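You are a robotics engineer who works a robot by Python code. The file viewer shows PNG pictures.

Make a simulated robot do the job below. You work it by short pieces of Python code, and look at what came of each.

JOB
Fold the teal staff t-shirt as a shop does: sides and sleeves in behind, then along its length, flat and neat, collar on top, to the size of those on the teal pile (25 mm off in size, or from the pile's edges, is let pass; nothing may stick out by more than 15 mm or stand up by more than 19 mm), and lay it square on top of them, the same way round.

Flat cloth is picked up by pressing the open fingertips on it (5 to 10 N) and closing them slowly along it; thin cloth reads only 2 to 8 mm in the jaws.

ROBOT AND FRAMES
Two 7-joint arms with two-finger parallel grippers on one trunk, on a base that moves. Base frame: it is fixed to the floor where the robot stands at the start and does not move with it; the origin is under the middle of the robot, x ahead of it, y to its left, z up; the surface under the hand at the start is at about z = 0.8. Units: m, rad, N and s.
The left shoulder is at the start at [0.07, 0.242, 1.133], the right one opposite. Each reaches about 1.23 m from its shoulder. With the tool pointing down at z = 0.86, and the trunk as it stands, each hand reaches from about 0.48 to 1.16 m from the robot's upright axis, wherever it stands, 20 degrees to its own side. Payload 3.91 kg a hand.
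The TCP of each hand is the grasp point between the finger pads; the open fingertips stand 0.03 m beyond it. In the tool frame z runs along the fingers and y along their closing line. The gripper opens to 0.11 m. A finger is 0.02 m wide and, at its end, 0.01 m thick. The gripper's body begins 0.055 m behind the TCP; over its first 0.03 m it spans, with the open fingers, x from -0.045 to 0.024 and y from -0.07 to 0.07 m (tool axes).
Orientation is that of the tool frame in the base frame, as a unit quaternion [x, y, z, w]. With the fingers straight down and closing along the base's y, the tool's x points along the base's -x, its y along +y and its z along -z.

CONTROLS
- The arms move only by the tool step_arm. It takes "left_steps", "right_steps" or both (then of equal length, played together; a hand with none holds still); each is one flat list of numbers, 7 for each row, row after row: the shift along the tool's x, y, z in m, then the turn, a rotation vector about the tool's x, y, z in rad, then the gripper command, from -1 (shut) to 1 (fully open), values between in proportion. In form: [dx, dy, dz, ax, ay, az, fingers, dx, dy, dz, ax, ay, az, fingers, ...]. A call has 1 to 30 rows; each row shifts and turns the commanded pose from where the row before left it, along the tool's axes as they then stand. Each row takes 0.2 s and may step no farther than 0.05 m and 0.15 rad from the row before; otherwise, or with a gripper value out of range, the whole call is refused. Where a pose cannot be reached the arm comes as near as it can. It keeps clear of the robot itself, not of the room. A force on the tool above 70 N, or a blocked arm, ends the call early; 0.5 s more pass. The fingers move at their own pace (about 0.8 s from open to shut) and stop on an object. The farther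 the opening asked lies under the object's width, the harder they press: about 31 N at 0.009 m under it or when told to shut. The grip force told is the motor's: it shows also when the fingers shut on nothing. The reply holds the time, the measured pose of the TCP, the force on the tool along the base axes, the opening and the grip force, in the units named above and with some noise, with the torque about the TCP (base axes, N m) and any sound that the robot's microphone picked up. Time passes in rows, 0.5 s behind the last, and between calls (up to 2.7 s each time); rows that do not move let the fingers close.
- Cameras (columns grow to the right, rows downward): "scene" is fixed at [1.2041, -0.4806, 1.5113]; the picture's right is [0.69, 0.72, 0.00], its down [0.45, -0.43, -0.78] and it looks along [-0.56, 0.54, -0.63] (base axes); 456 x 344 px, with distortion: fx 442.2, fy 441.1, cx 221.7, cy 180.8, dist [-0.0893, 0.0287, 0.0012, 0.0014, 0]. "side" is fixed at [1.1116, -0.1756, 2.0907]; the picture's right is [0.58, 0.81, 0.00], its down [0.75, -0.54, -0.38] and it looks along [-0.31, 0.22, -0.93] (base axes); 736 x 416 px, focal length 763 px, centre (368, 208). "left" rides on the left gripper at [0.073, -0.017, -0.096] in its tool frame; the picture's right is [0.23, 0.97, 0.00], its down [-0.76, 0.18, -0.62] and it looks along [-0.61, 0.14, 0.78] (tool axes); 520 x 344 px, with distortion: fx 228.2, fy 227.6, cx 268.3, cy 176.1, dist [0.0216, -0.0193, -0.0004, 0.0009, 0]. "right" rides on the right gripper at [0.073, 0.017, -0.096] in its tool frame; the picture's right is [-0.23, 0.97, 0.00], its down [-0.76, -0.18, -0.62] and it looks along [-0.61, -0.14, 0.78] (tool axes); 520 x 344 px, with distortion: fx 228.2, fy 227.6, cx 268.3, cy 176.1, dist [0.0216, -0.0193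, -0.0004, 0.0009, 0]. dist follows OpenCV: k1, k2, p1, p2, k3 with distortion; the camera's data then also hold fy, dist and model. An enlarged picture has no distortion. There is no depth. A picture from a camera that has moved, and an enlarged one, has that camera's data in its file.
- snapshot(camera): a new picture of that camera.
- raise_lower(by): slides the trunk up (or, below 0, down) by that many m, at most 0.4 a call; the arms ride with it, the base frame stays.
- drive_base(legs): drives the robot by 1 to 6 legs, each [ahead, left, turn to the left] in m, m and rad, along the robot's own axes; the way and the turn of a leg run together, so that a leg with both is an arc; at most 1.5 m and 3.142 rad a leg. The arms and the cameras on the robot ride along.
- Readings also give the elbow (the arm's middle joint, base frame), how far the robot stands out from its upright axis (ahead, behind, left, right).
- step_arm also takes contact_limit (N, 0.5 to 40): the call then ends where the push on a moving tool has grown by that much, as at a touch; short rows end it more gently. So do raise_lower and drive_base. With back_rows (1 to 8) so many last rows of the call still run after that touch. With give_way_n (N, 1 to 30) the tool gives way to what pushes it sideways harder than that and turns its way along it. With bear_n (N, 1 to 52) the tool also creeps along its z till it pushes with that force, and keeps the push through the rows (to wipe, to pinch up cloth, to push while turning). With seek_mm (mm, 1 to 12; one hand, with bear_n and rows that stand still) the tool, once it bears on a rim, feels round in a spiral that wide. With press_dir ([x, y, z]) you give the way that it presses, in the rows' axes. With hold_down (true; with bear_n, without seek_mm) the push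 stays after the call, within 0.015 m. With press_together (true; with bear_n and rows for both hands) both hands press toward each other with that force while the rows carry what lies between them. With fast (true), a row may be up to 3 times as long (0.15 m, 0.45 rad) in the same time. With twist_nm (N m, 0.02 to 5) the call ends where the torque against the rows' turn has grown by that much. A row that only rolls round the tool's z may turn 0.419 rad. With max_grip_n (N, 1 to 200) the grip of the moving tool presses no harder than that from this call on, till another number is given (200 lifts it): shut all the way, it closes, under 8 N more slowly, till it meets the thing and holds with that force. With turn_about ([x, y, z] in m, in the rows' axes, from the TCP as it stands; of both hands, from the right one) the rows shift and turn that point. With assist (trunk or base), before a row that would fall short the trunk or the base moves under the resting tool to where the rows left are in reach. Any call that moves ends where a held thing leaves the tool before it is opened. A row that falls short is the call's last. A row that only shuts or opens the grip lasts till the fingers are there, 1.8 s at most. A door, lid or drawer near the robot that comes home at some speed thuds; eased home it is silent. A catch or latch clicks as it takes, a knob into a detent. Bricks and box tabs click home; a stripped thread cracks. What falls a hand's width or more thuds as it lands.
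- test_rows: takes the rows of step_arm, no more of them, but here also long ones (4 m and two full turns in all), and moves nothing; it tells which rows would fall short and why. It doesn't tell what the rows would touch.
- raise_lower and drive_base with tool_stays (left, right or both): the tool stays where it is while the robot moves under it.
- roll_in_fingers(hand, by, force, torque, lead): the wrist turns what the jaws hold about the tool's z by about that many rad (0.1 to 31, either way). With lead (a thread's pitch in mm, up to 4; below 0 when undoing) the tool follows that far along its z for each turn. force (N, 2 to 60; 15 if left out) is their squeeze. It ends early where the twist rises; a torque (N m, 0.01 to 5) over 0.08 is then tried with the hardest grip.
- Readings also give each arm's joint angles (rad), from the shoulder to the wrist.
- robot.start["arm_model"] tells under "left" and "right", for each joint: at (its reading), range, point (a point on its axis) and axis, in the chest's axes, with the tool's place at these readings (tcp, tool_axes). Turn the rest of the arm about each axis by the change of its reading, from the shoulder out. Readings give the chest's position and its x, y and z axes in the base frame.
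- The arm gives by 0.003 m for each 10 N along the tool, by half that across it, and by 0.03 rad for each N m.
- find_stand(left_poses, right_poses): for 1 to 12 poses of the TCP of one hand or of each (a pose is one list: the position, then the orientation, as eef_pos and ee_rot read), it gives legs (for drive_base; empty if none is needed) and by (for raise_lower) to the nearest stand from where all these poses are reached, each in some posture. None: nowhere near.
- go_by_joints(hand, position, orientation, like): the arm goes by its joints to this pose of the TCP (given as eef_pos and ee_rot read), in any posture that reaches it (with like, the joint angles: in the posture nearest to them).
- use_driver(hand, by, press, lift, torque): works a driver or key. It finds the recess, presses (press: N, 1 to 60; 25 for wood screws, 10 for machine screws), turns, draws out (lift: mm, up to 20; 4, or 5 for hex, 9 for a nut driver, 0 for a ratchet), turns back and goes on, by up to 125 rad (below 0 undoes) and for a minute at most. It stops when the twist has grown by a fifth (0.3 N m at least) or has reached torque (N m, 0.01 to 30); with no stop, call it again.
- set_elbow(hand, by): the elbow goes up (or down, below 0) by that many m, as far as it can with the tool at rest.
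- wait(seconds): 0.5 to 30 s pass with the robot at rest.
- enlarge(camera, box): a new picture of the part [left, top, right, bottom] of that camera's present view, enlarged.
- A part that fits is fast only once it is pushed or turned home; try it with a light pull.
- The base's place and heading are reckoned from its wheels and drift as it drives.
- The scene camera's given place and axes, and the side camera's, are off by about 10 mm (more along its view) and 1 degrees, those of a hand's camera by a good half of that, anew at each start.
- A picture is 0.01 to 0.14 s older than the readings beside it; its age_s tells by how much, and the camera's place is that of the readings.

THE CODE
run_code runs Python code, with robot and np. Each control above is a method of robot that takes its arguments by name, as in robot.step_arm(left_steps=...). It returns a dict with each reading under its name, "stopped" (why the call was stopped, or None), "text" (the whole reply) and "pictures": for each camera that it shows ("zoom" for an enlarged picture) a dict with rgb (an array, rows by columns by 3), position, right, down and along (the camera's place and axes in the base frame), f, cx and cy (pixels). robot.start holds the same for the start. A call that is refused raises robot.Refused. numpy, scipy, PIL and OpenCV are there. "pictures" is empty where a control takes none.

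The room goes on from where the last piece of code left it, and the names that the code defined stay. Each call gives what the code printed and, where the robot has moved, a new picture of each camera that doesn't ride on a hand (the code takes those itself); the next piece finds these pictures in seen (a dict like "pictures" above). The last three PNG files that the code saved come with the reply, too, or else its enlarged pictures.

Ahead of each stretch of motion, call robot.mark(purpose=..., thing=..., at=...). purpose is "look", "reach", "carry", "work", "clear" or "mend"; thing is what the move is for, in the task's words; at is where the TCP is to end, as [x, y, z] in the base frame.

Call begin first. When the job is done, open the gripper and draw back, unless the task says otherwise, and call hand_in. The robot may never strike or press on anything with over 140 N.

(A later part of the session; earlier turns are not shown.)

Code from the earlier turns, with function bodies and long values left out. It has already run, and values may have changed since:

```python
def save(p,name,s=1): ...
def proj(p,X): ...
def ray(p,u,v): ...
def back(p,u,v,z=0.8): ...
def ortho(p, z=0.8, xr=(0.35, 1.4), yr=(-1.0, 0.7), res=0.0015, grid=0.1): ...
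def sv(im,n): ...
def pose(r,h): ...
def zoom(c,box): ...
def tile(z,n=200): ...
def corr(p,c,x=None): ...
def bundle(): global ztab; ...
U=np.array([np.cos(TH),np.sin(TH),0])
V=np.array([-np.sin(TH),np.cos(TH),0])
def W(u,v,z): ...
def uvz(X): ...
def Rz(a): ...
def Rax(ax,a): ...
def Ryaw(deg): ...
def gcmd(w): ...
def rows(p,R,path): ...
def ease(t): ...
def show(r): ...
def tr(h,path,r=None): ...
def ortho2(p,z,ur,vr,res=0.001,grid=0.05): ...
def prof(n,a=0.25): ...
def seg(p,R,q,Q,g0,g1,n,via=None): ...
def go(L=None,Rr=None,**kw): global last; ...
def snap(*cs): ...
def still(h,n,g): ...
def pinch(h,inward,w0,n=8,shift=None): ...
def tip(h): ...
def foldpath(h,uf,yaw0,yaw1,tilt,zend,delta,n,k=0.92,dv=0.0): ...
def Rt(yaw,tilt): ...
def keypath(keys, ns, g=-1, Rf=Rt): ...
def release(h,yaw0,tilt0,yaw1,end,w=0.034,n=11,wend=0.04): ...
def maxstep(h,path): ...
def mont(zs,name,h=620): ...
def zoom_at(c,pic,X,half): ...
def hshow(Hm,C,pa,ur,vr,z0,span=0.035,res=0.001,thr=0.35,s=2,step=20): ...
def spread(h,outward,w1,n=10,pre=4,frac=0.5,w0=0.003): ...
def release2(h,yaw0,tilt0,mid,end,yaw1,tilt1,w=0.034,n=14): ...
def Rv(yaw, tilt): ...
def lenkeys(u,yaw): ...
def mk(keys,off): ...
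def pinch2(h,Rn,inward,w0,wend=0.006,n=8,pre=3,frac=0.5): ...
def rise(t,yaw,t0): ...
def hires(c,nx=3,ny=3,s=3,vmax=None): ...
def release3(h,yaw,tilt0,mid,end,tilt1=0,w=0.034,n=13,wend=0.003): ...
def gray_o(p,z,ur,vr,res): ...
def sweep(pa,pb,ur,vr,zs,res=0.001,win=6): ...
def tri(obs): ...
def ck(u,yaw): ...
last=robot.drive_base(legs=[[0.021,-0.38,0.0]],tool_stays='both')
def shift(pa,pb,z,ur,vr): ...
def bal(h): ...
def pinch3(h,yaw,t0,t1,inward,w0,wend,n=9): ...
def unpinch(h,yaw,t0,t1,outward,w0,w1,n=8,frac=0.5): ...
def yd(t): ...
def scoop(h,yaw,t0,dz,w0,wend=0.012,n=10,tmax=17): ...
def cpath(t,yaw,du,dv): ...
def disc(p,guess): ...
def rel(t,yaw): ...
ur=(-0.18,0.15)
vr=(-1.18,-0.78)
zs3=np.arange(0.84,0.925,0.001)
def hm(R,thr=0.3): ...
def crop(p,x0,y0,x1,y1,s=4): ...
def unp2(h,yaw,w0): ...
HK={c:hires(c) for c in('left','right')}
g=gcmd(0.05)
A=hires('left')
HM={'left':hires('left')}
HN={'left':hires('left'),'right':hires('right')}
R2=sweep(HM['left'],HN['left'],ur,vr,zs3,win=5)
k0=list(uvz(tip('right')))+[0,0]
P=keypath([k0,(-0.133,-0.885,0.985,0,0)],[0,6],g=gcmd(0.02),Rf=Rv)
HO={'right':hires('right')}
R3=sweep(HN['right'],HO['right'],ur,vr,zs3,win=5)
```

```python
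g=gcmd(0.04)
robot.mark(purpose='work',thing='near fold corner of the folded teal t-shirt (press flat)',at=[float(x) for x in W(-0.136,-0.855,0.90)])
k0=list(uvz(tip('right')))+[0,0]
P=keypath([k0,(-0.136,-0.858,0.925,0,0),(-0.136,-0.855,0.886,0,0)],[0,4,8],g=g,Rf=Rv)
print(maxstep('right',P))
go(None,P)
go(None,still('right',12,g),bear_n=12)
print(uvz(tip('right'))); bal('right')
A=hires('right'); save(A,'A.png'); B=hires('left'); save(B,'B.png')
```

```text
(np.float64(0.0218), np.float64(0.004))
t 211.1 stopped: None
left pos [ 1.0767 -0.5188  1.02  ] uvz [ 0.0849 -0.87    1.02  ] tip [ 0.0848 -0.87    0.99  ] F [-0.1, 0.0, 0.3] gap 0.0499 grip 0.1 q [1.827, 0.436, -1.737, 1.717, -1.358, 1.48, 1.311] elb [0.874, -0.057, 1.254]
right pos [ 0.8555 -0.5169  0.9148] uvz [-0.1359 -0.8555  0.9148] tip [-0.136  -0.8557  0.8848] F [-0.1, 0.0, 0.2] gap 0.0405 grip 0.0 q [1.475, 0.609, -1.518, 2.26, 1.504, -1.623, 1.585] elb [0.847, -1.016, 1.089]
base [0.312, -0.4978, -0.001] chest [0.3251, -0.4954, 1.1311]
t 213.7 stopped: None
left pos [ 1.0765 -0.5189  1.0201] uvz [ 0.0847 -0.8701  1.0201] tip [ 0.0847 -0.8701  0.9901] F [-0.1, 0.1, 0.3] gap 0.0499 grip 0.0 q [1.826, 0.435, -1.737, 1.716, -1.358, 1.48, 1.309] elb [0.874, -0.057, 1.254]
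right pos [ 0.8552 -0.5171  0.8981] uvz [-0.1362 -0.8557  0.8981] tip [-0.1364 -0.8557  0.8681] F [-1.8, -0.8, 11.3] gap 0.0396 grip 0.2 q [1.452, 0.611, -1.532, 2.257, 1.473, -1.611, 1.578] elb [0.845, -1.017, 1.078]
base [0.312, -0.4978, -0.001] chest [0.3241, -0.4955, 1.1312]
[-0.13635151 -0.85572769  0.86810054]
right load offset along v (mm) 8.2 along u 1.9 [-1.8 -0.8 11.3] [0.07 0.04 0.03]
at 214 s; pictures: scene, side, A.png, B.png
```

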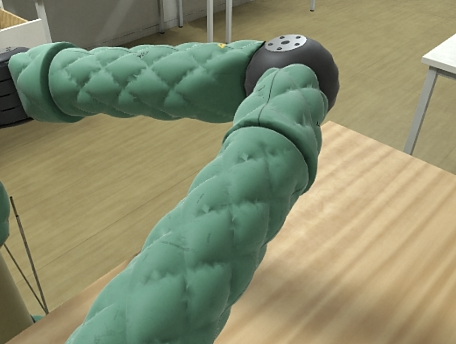

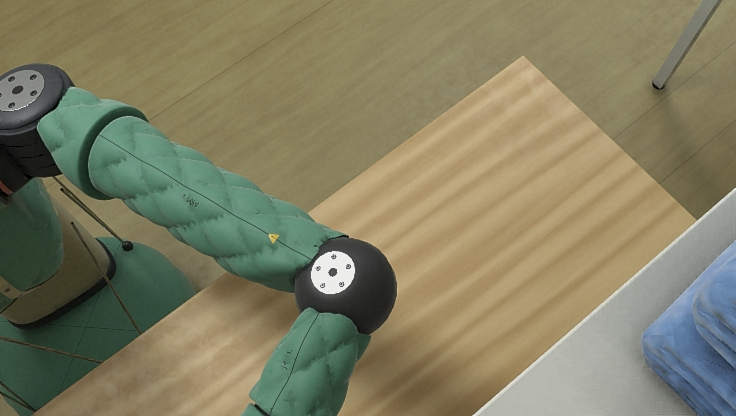

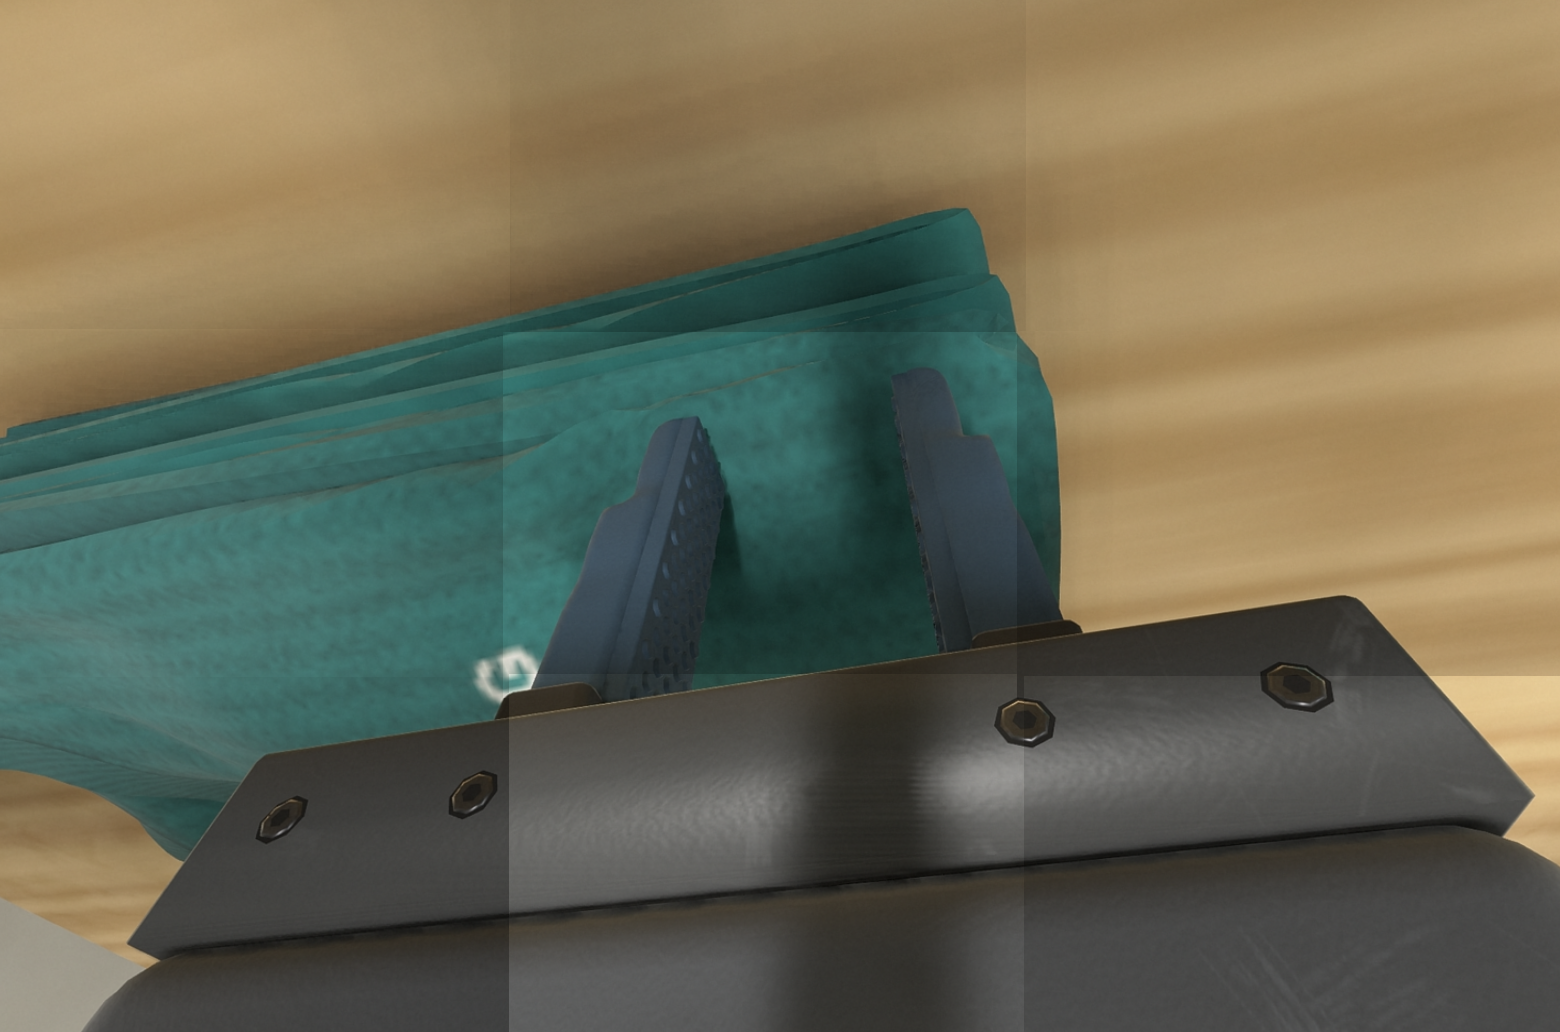

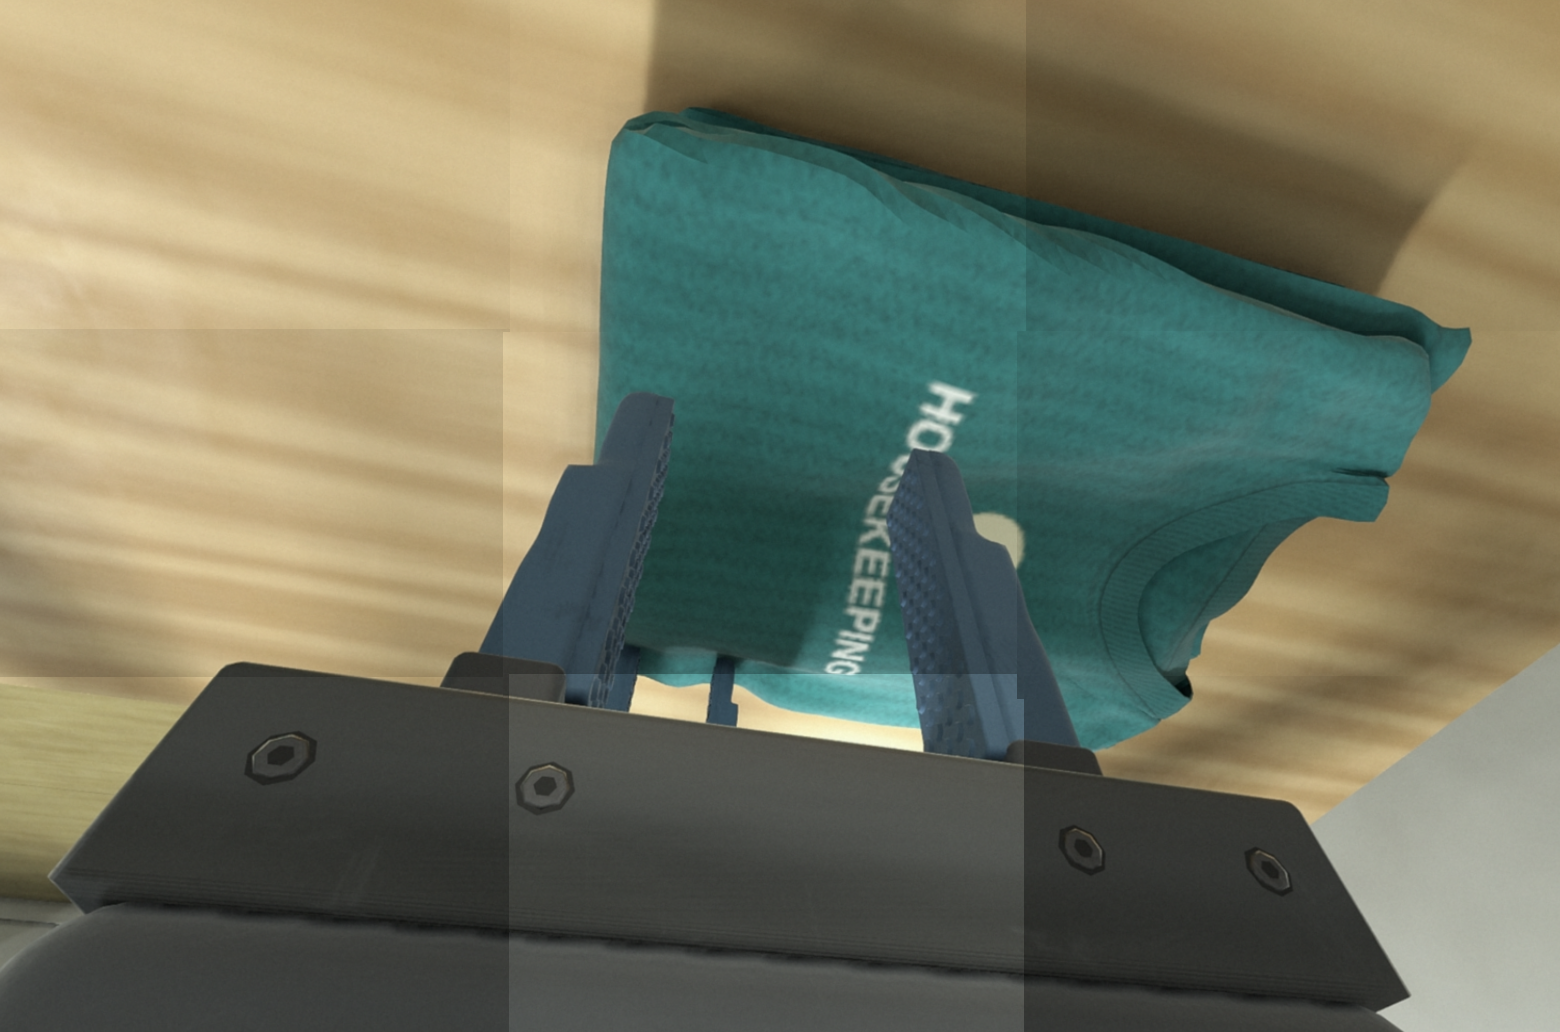

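```python
robot.mark(purpose='work',thing='length fold of the teal t-shirt (press flat)',at=[float(x) for x in W(-0.072,-0.852,0.90)])
k0=list(uvz(tip('right')))+[0,0]
P=keypath([k0,(-0.135,-0.855,0.898,0,0),(-0.105,-0.854,0.92,0,0),(-0.074,-0.852,0.908,0,0),(-0.072,-0.852,0.886,0,0)],[0,3,5,7,10],g=g,Rf=Rv)
print(maxstep('right',P))
go(None,P)
go(None,still('right',11,g),bear_n=12)
print(uvz(tip('right'))); bal('right')
robot.mark(purpose='clear',thing='folded teal t-shirt on the pile',at=[float(x) for x in W(-0.125,-0.98,1.02)])
k0=list(uvz(tip('right')))+[0,0]
P=keypath([k0,(-0.073,-0.852,0.90,0,0),(-0.12,-0.875,0.985,0,0)],[0,3,9],g=gcmd(0.04),Rf=Rv)
go(None,P)
HP={'right':hires('right'),'left':hires('left')}
k0=list(uvz(tip('right')))+[0,0]
P=keypath([k0,(-0.125,-0.985,0.995,0,0)],[0,6],g=gcmd(0.11),Rf=Rv)
go(None,P)
HQ={'right':hires('right'),'left':hires('left')}
R4=sweep(HP['right'],HQ['right'],ur,vr,zs3,win=5)
sv(hshow(*R4,HQ['right'],ur,vr,0.86,span=0.05,thr=0.3),'h1.png')
save(HQ['right'],'A.png'); save(HQ['left'],'B.png')
```

```text
(np.float64(0.0204), np.float64(0.009))
t 216.2 stopped: None
left pos [ 1.0766 -0.5188  1.0201] uvz [ 0.0848 -0.87    1.0201] tip [ 0.0847 -0.87    0.9901] F [0.1, 0.1, 0.3] gap 0.0499 grip 0.1 q [1.827, 0.436, -1.737, 1.719, -1.358, 1.48, 1.311] elb [0.874, -0.056, 1.254]
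right pos [ 0.9186 -0.5096  0.9118] uvz [-0.0724 -0.8519  0.9118] tip [-0.0723 -0.8519  0.8818] F [-0.2, 0.4, 0.2] gap 0.0396 grip 0.1 q [1.473, 0.588, -1.513, 2.129, 1.489, -1.616, 1.48] elb [0.852, -1.006, 1.089]
base [0.312, -0.4978, 0.0] chest [0.3253, -0.4954, 1.1314]
t 218.5 stopped: None
left pos [ 1.0766 -0.5187  1.02  ] uvz [ 0.0848 -0.8699  1.02  ] tip [ 0.0848 -0.8699  0.99  ] F [-0.1, 0.3, 0.5] gap 0.0499 grip 0.1 q [1.826, 0.436, -1.737, 1.716, -1.358, 1.48, 1.309] elb [0.874, -0.057, 1.254]
right pos [ 0.9188 -0.5098  0.8994] uvz [-0.0723 -0.8521  0.8994] tip [-0.0721 -0.8523  0.8694] F [-1.0, -0.3, 11.5] gap 0.0398 grip 0.8 q [1.459, 0.586, -1.525, 2.124, 1.47, -1.613, 1.478] elb [0.852, -1.005, 1.082]
base [0.312, -0.4978, -0.001] chest [0.3243, -0.4953, 1.1315]
[-0.07208426 -0.85225235  0.86940108]
right load offset along v (mm) -18.8 along u -5.6 [-1.  -0.3 11.5] [-0.23  0.08 -0.02]
t 220.7 stopped: None
left pos [ 1.0768 -0.519   1.0201] uvz [ 0.085  -0.8703  1.0201] tip [ 0.0849 -0.8703  0.9901] F [-0.2, 0.0, 0.2] gap 0.0499 grip 0.0 q [1.826, 0.436, -1.737, 1.717, -1.358, 1.478, 1.311] elb [0.874, -0.057, 1.254]
right pos [ 0.8727 -0.5363  1.0102] uvz [-0.1198 -0.8759  1.0102] tip [-0.1199 -0.8759  0.9802] F [-0.1, 0.0, -0.1] gap 0.0396 grip 0.0 q [1.573, 0.642, -1.408, 2.236, 1.665, -1.698, 1.546] elb [0.839, -1.031, 1.14]
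base [0.312, -0.4978, 0.0] chest [0.3251, -0.4956, 1.1318]
t 223.0 stopped: None
left pos [ 1.0767 -0.5194  1.0201] uvz [ 0.0848 -0.8706  1.0201] tip [ 0.0848 -0.8706  0.9901] F [0.0, 0.0, 0.1] gap 0.0499 grip 0.0 q [1.826, 0.436, -1.737, 1.717, -1.358, 1.478, 1.309] elb [0.874, -0.056, 1.254]
right pos [ 0.873  -0.6449  1.0255] uvz [-0.1257 -0.9843  1.0255] tip [-0.1258 -0.9843  0.9955] F [0.2, -0.1, 0.2] gap 0.1096 grip 0.1 q [1.576, 0.871, -1.37, 2.297, 1.703, -1.719, 1.382] elb [0.76, -1.127, 1.142]
base [0.312, -0.4979, -0.001] chest [0.3247, -0.4965, 1.1321]
at 223 s; pictures: scene, side, h1.png, A.png, B.png
```

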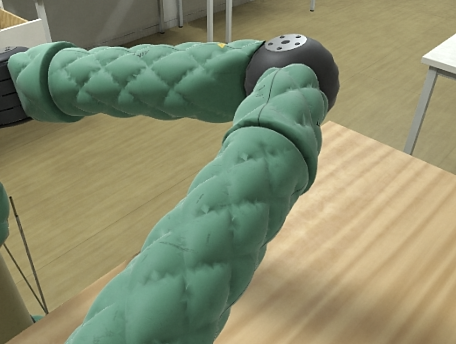

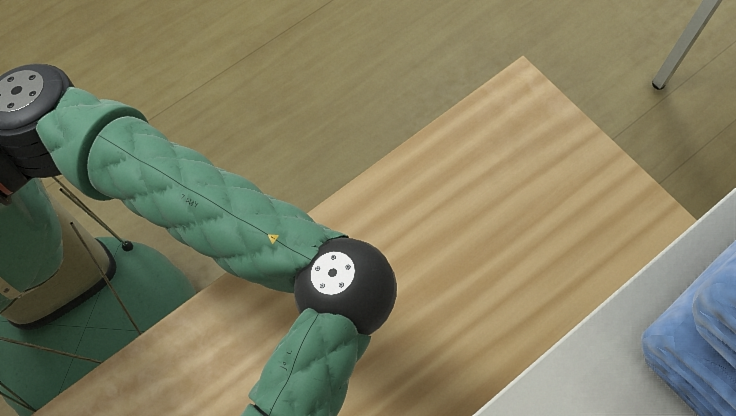

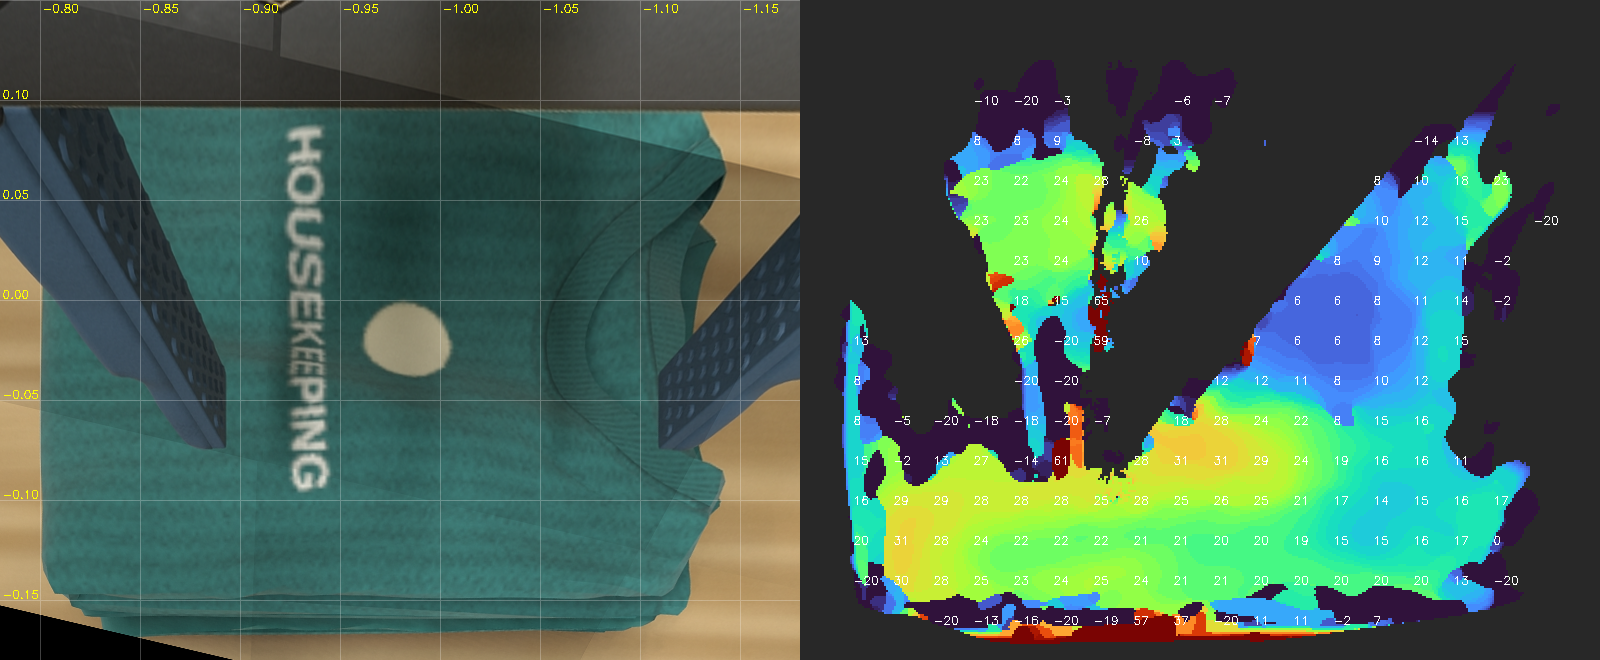

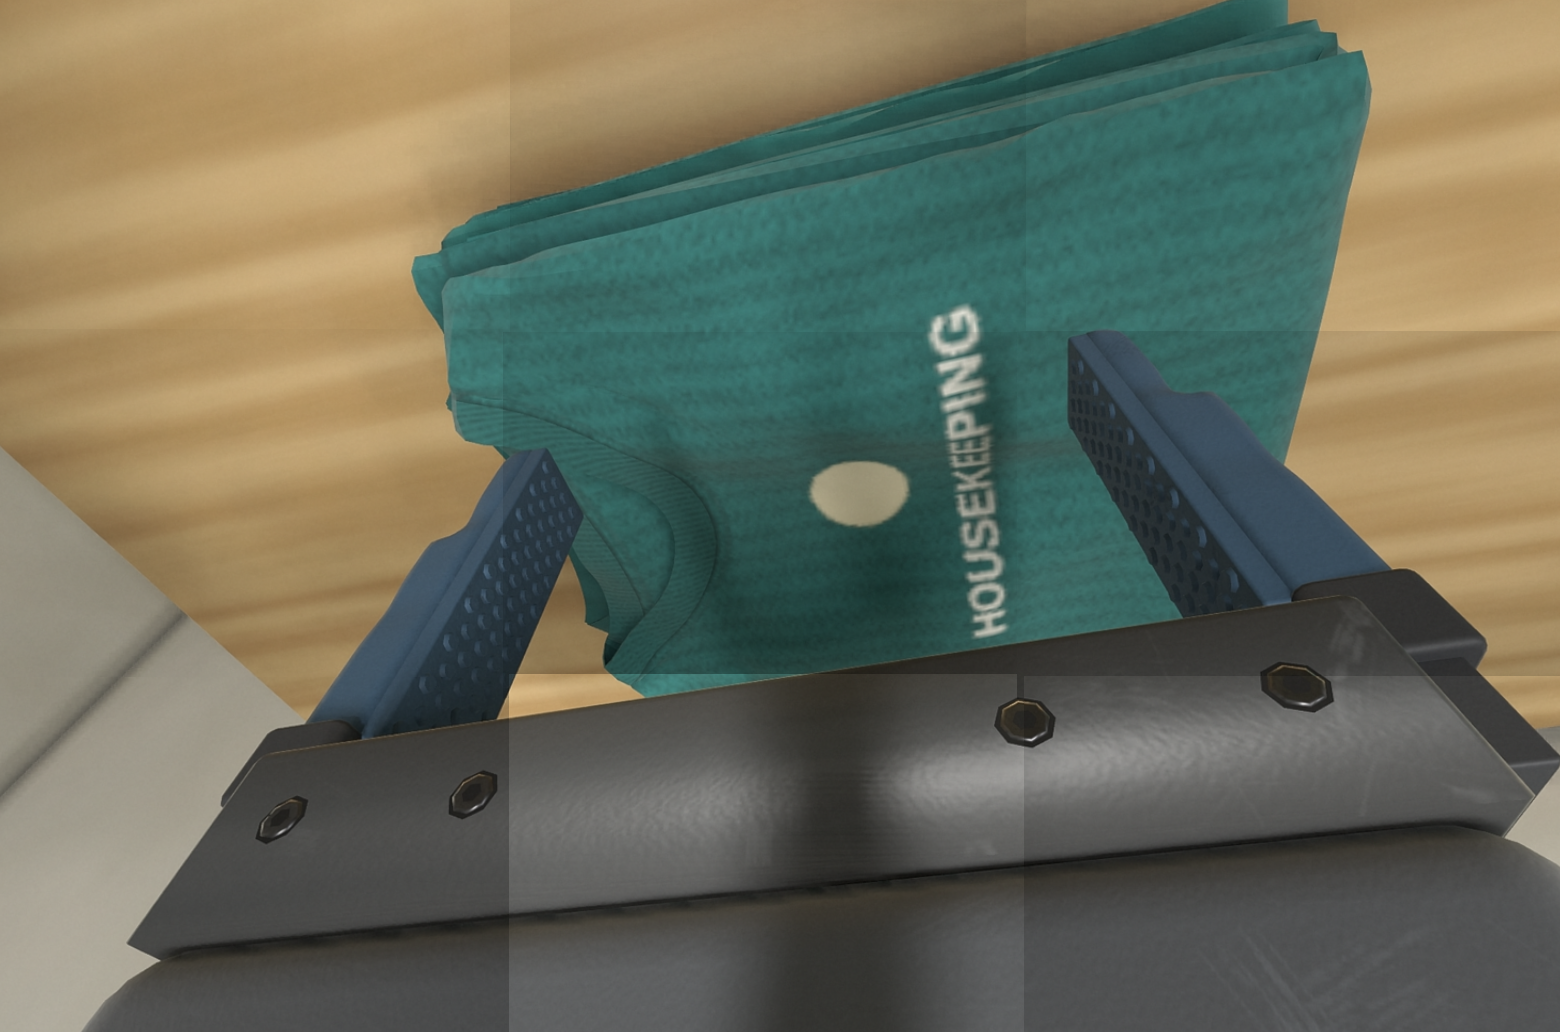

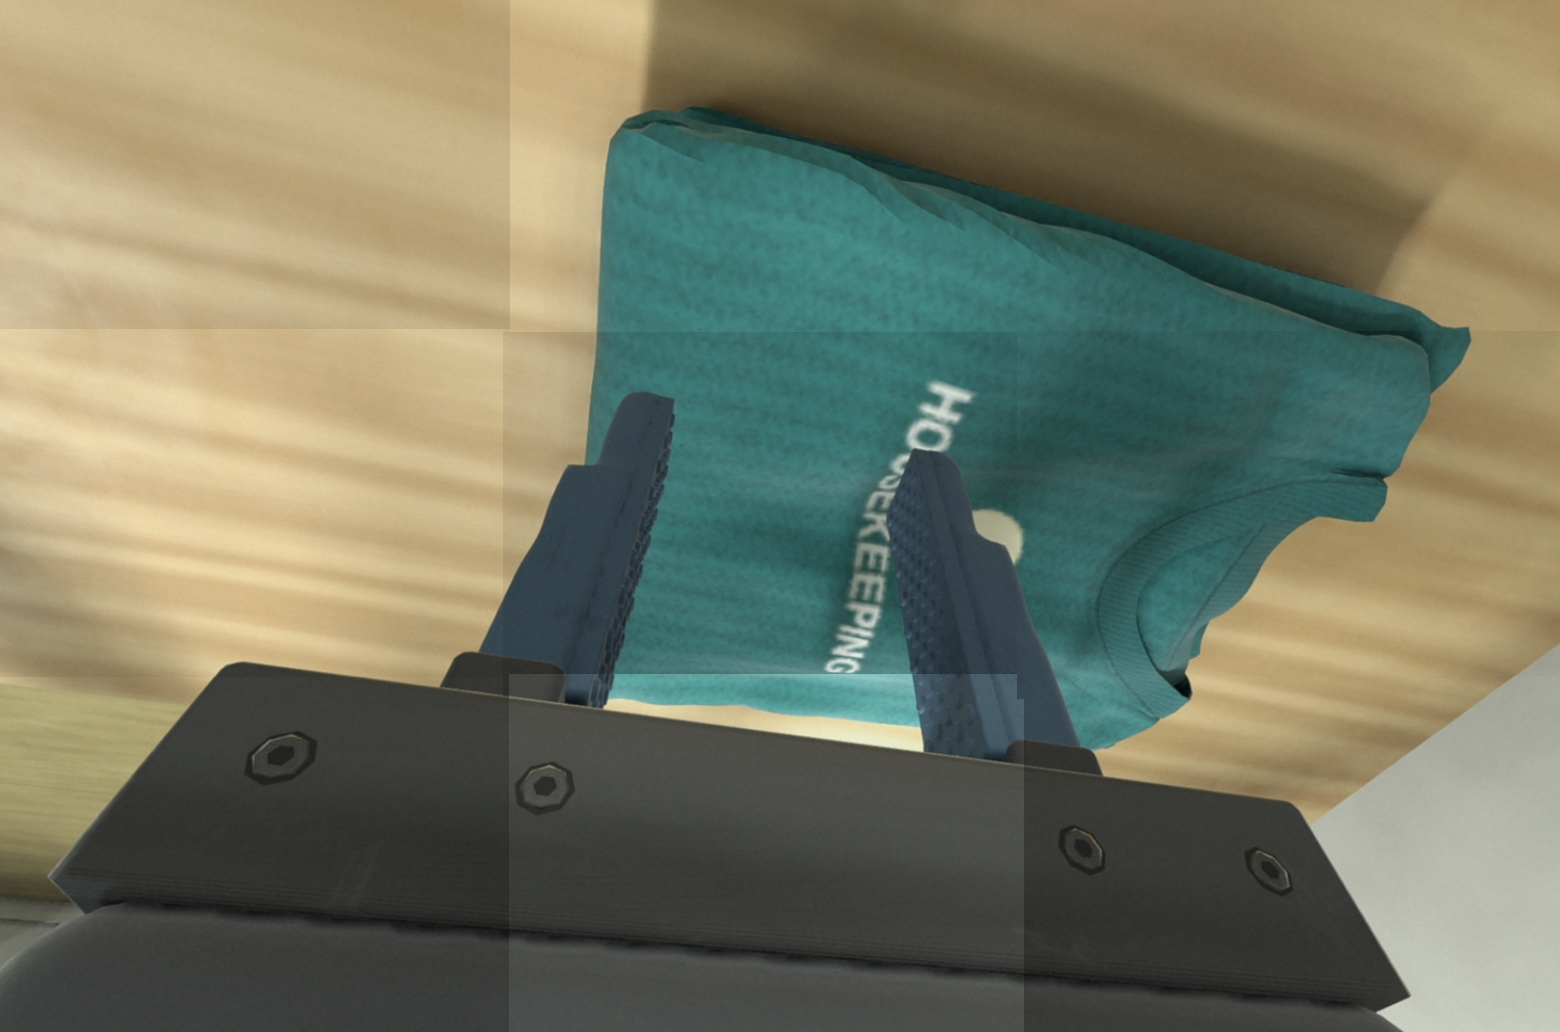

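```python
def enh(im): return np.clip((im.astype(float)-15)*1.7,0,255).astype(np.uint8)
a=ortho2(HK['left'],0.876,(0.02,0.15),(-1.18,-1.02),0.00025,grid=0.01)
b=ortho2(HK['right'],0.874,(-0.18,-0.05),(-1.18,-1.02),0.00025,grid=0.01)
sv(enh(np.hstack([a,b])),'o.png')
save(HK['right'],'A.png')
z1=zoom('left',[400,80,510,185]); z2=zoom('right',[120,50,230,160])
mont([z1,z2],'m.png',h=700)
```

```text
at 223 s; pictures: o.png, A.png
```

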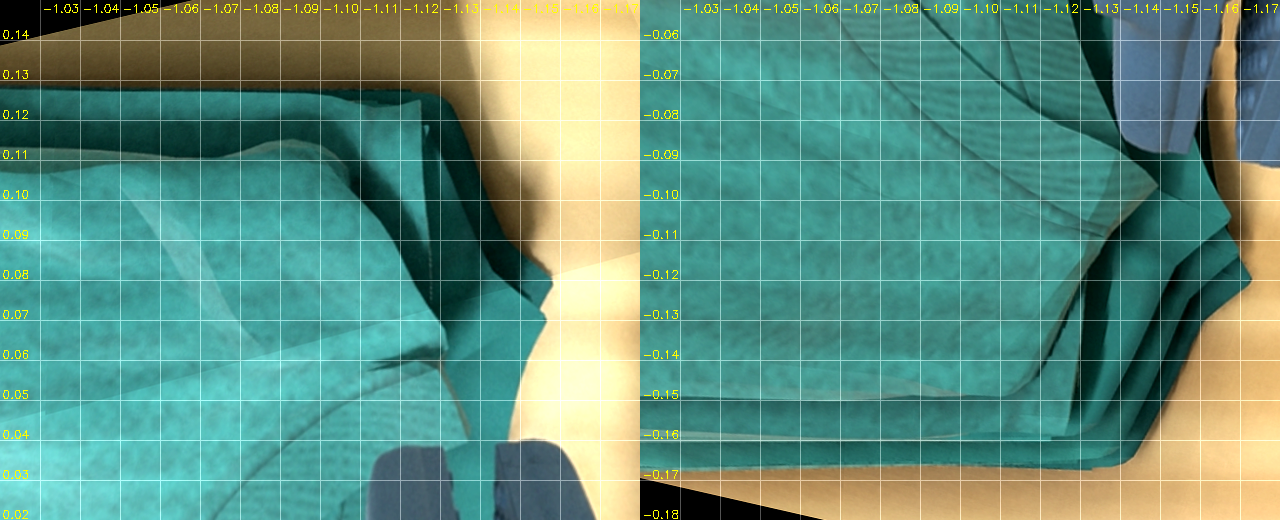

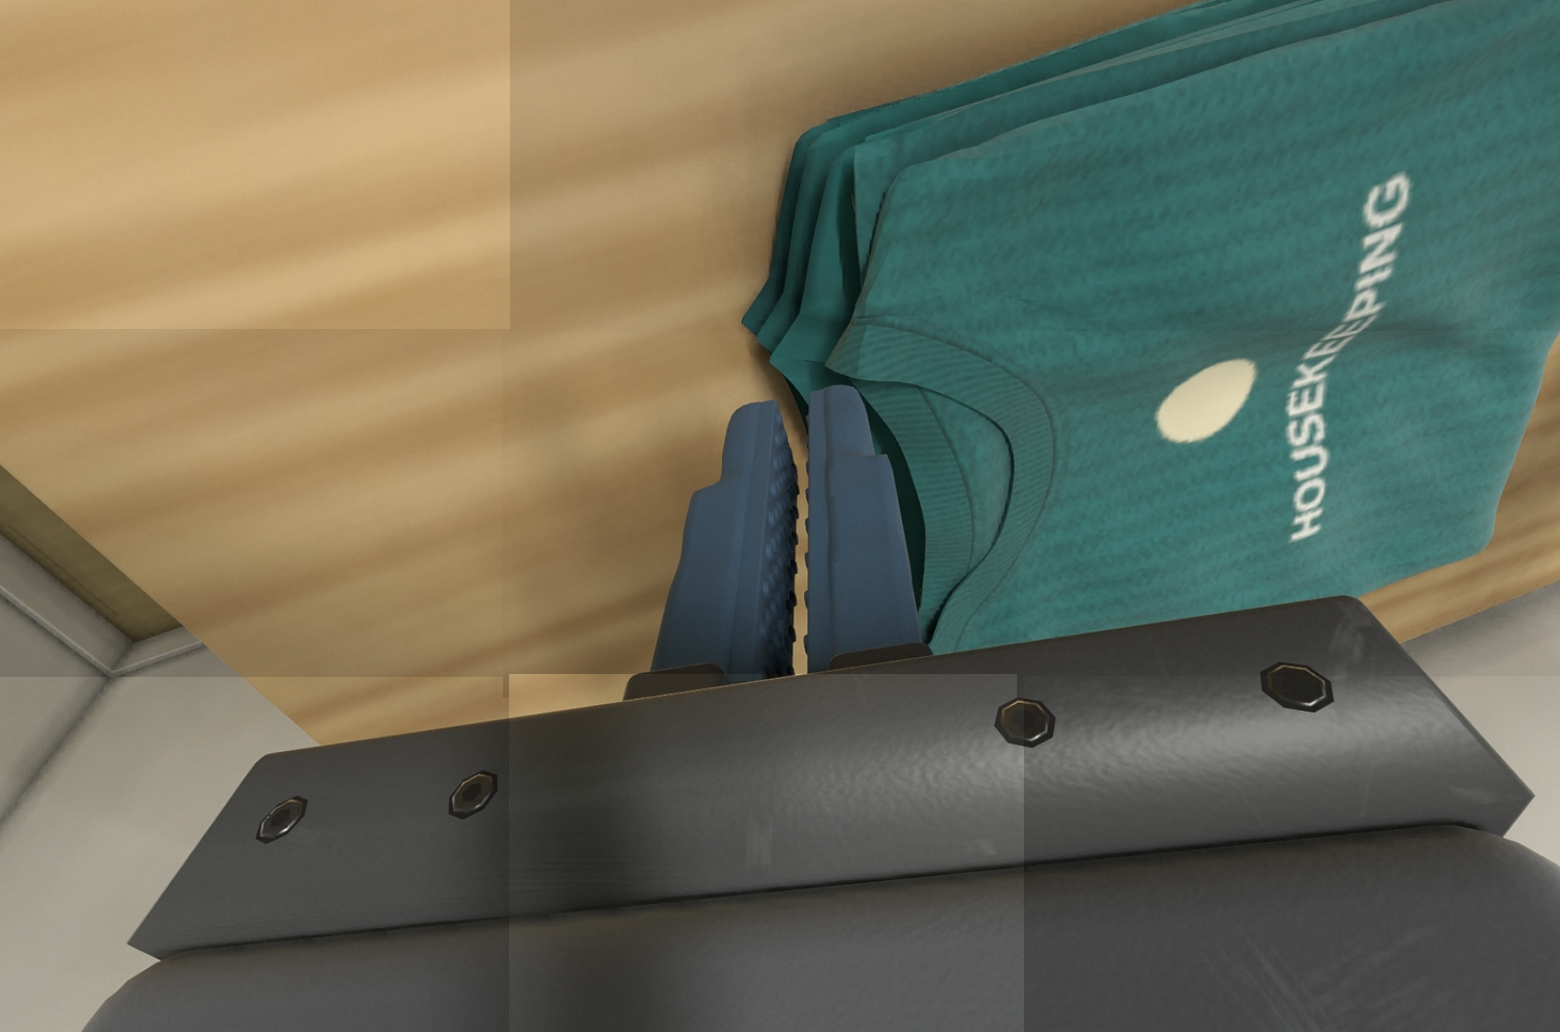

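```python
robot.mark(purpose='reach',thing='far shoulder of the folded teal t-shirt',at=[float(x) for x in W(0.095,-1.093,0.975)])
kl=list(uvz(tip('left')))+[180,0]; kr=list(uvz(tip('right')))+[0,0]
PL=keypath([kl,(0.093,-1.02,0.98,180,0),(0.095,-1.093,0.945,180,0)],[0,6,11],g=gcmd(0.004),Rf=Rv)
PR=keypath([kr,(-0.17,-1.13,1.0,0,0)],[0,11],g=gcmd(0.11),Rf=Rv)
print(maxstep('left',PL),maxstep('right',PR))
print(robot.test_rows(left_steps=rows(*pose(last,'left'),PL),right_steps=rows(*pose(last,'right'),PR))['text'])
go(PL,PR)
HR={'left':hires('left'),'right':hires('right')}
a=ortho2(HR['left'],0.878,(0.02,0.15),(-1.18,-1.02),0.00025,grid=0.01)
b=ortho2(HR['right'],0.878,(0.02,0.15),(-1.18,-1.02),0.00025,grid=0.01)
sv(enh(np.hstack([a,b])),'o.png'); save(HR['left'],'A.png'); save(HR['right'],'B.png')
```

```text
(np.float64(0.0335), np.float64(0.002)) (np.float64(0.0207), np.float64(0.005))
every row is in reach
t 225.6 stopped: None
left pos [ 1.0994 -0.7411  0.9745] uvz [ 0.0949 -1.0933  0.9745] tip [ 0.0951 -1.0933  0.9445] F [-0.1, 0.1, 0.1] gap 0.0037 grip 0.1 q [1.752, 0.038, -1.738, 1.361, -1.372, 1.447, 1.356] elb [0.917, -0.268, 1.224]
right pos [ 0.8377 -0.7926  1.0295] uvz [-0.1693 -1.1298  1.0295] tip [-0.1691 -1.1297  0.9995] F [0.4, 0.2, -0.2] gap 0.1096 grip 0.0 q [1.566, 1.211, -1.332, 2.386, 1.726, -1.726, 1.131] elb [0.608, -1.231, 1.14]
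base [0.312, -0.4978, -0.001] chest [0.3239, -0.4998, 1.1315]
at 226 s; pictures: scene, side, o.png, A.png, B.png
```

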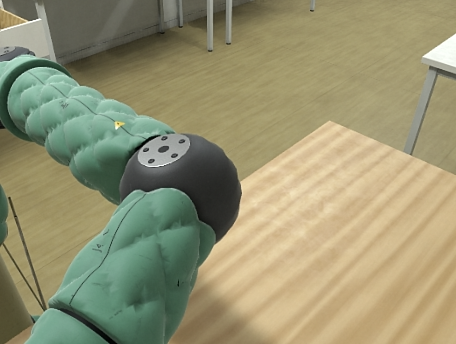

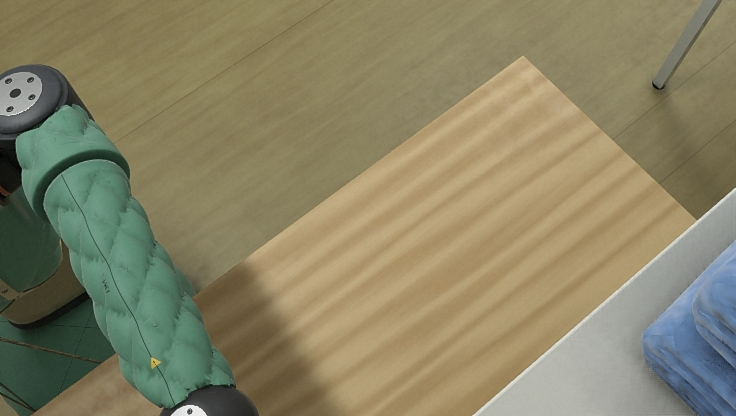

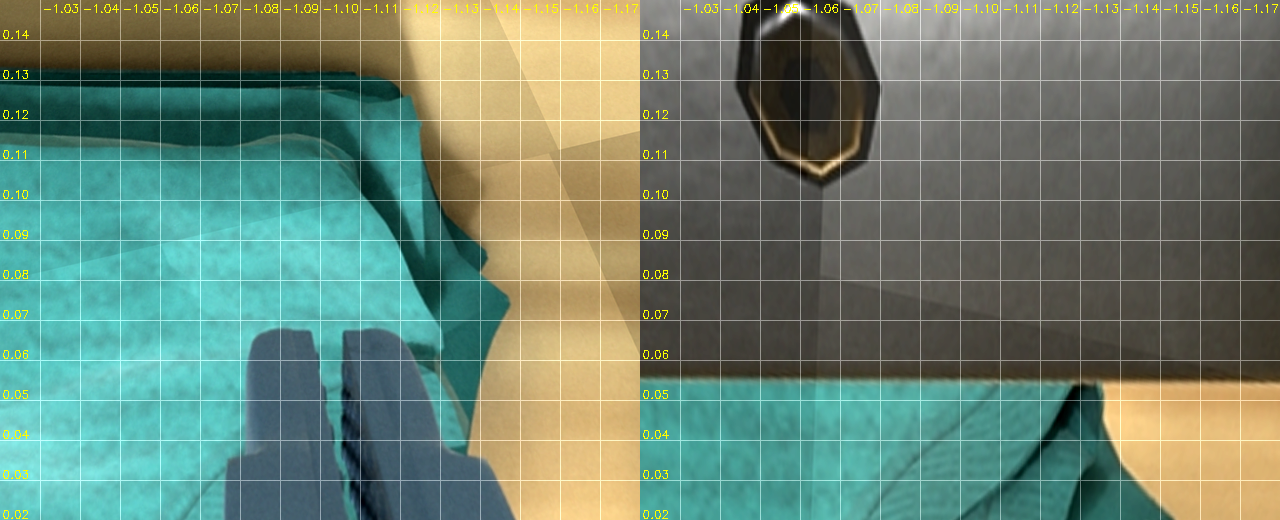

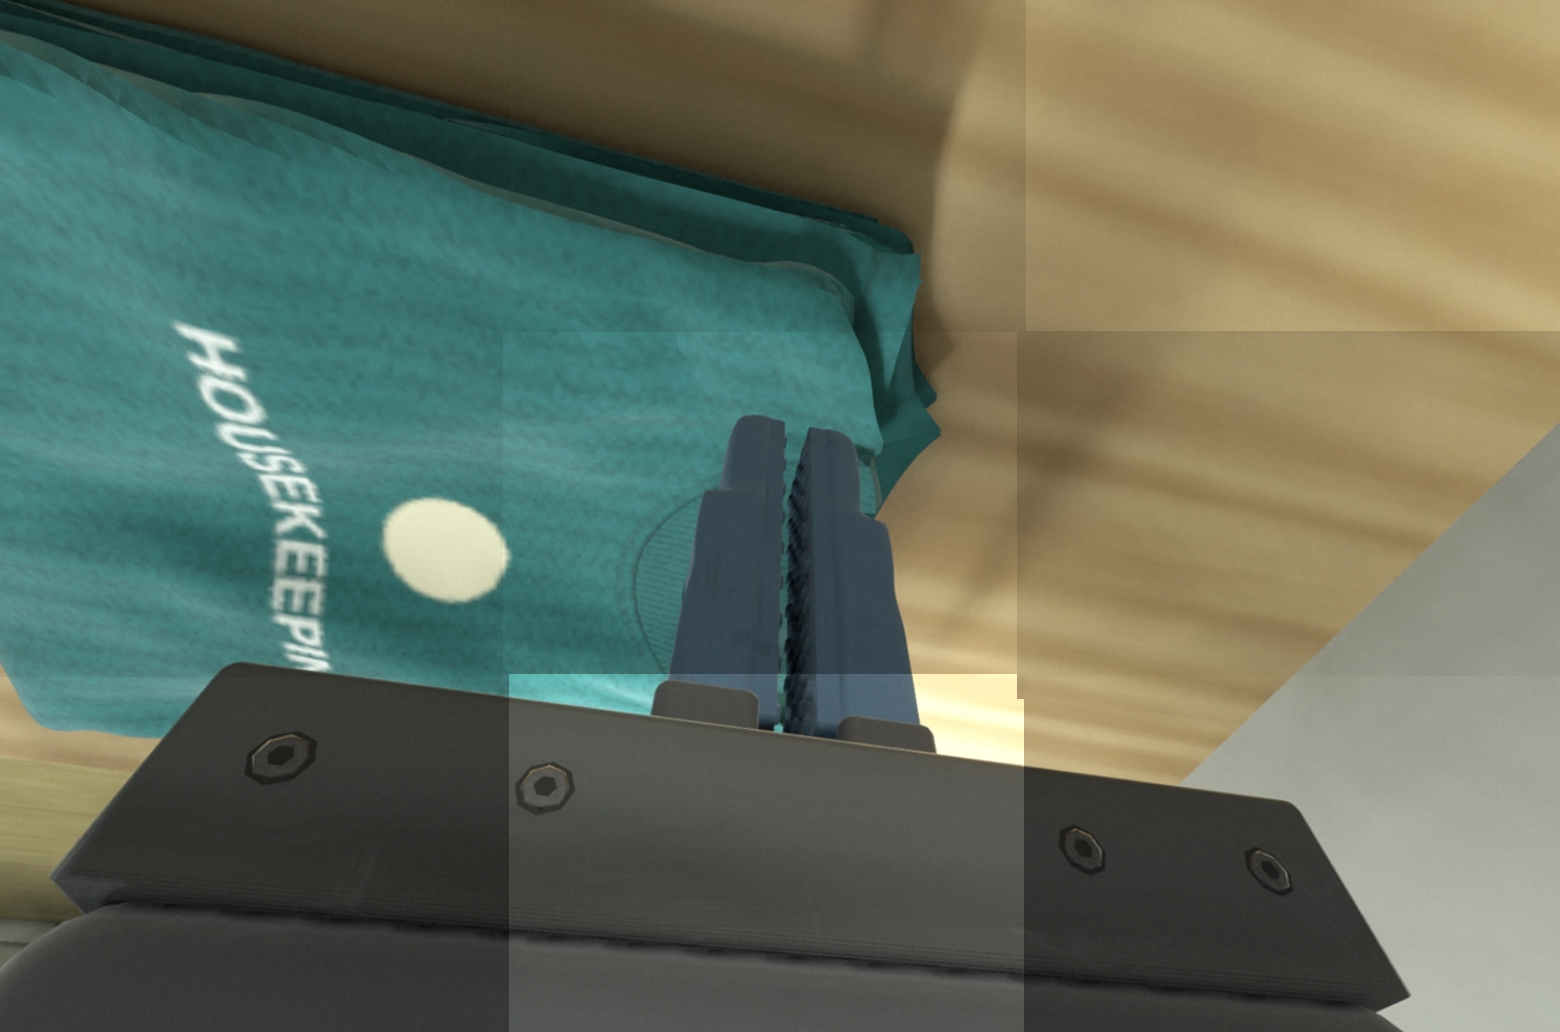

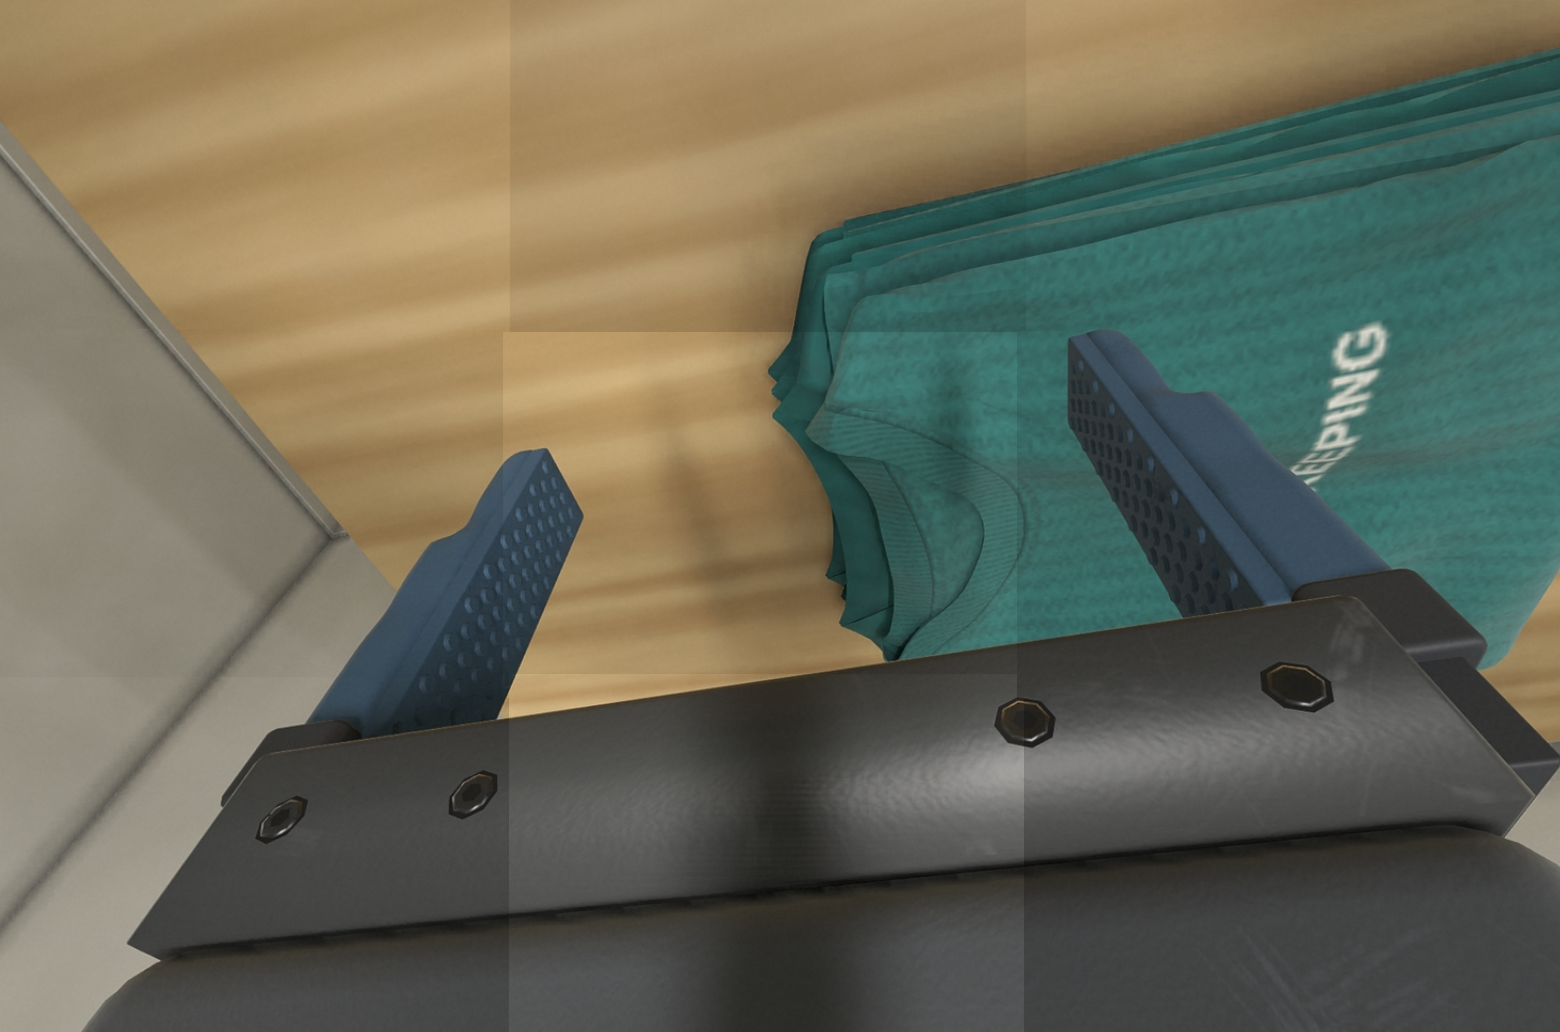

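```python
g=gcmd(0.004)
robot.mark(purpose='work',thing='far shoulder of the folded teal t-shirt (slide it over the hem corner)',at=[float(x) for x in W(0.103,-1.111,0.90)])
kl=list(uvz(tip('left')))+[180,0]
go(keypath([kl,(0.094,-1.091,0.877,180,0)],[0,6],g=g,Rf=Rv),None)
p,R=pose(last,'left'); d=0.009*U-0.020*V
s=[0]*5+list((1-np.cos(np.linspace(0,np.pi,10)[1:]))/2)
go([(p+d*x,R,g) for x in s],None,bear_n=3)
print(uvz(tip('left'))); bal('left')
HS={'left':hires('left'),'right':hires('right')}
a=ortho2(HS['left'],0.872,(0.02,0.15),(-1.18,-1.02),0.00025,grid=0.01)
sv(enh(a),'o.png'); save(HS['left'],'A.png'); save(HS['right'],'B.png')
```

```text
t 227.3 stopped: None
left pos [ 1.0979 -0.7388  0.9068] uvz [ 0.0935 -1.0909  0.9068] tip [ 0.0935 -1.0907  0.8768] F [0.0, -0.2, 0.4] gap 0.0037 grip 0.1 q [1.688, 0.033, -1.78, 1.363, -1.419, 1.395, 1.354] elb [0.922, -0.27, 1.188]
right pos [ 0.8377 -0.7926  1.0295] uvz [-0.1693 -1.1298  1.0295] tip [-0.1692 -1.1297  0.9995] F [0.6, 0.2, -0.2] gap 0.1096 grip 0.1 q [1.566, 1.211, -1.332, 2.386, 1.726, -1.726, 1.131] elb [0.608, -1.231, 1.14]
base [0.312, -0.4978, -0.001] chest [0.324, -0.4997, 1.1315]
t 230.5 stopped: None
left pos [ 1.108  -0.7584  0.8992] uvz [ 0.1025 -1.111   0.8992] tip [ 0.1024 -1.1108  0.8692] F [-0.7, 1.0, 1.4] gap 0.0037 grip 0.2 q [1.672, -0.01, -1.782, 1.295, -1.421, 1.398, 1.332] elb [0.922, -0.294, 1.179]
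right pos [ 0.8378 -0.7926  1.0295] uvz [-0.1692 -1.1298  1.0295] tip [-0.1691 -1.1297  0.9995] F [0.4, 0.2, -0.1] gap 0.1096 grip 0.1 q [1.566, 1.211, -1.332, 2.386, 1.726, -1.728, 1.131] elb [0.608, -1.231, 1.14]
base [0.312, -0.4978, -0.001] chest [0.3239, -0.4999, 1.1315]
[ 0.10241903 -1.11080038  0.86920102]
left load offset along v (mm) -24.5 along u 49.5 [-0.7  1.   1.4] [ 0.   -0.05  0.  ]
at 230 s; pictures: scene, side, o.png, A.png, B.png
```

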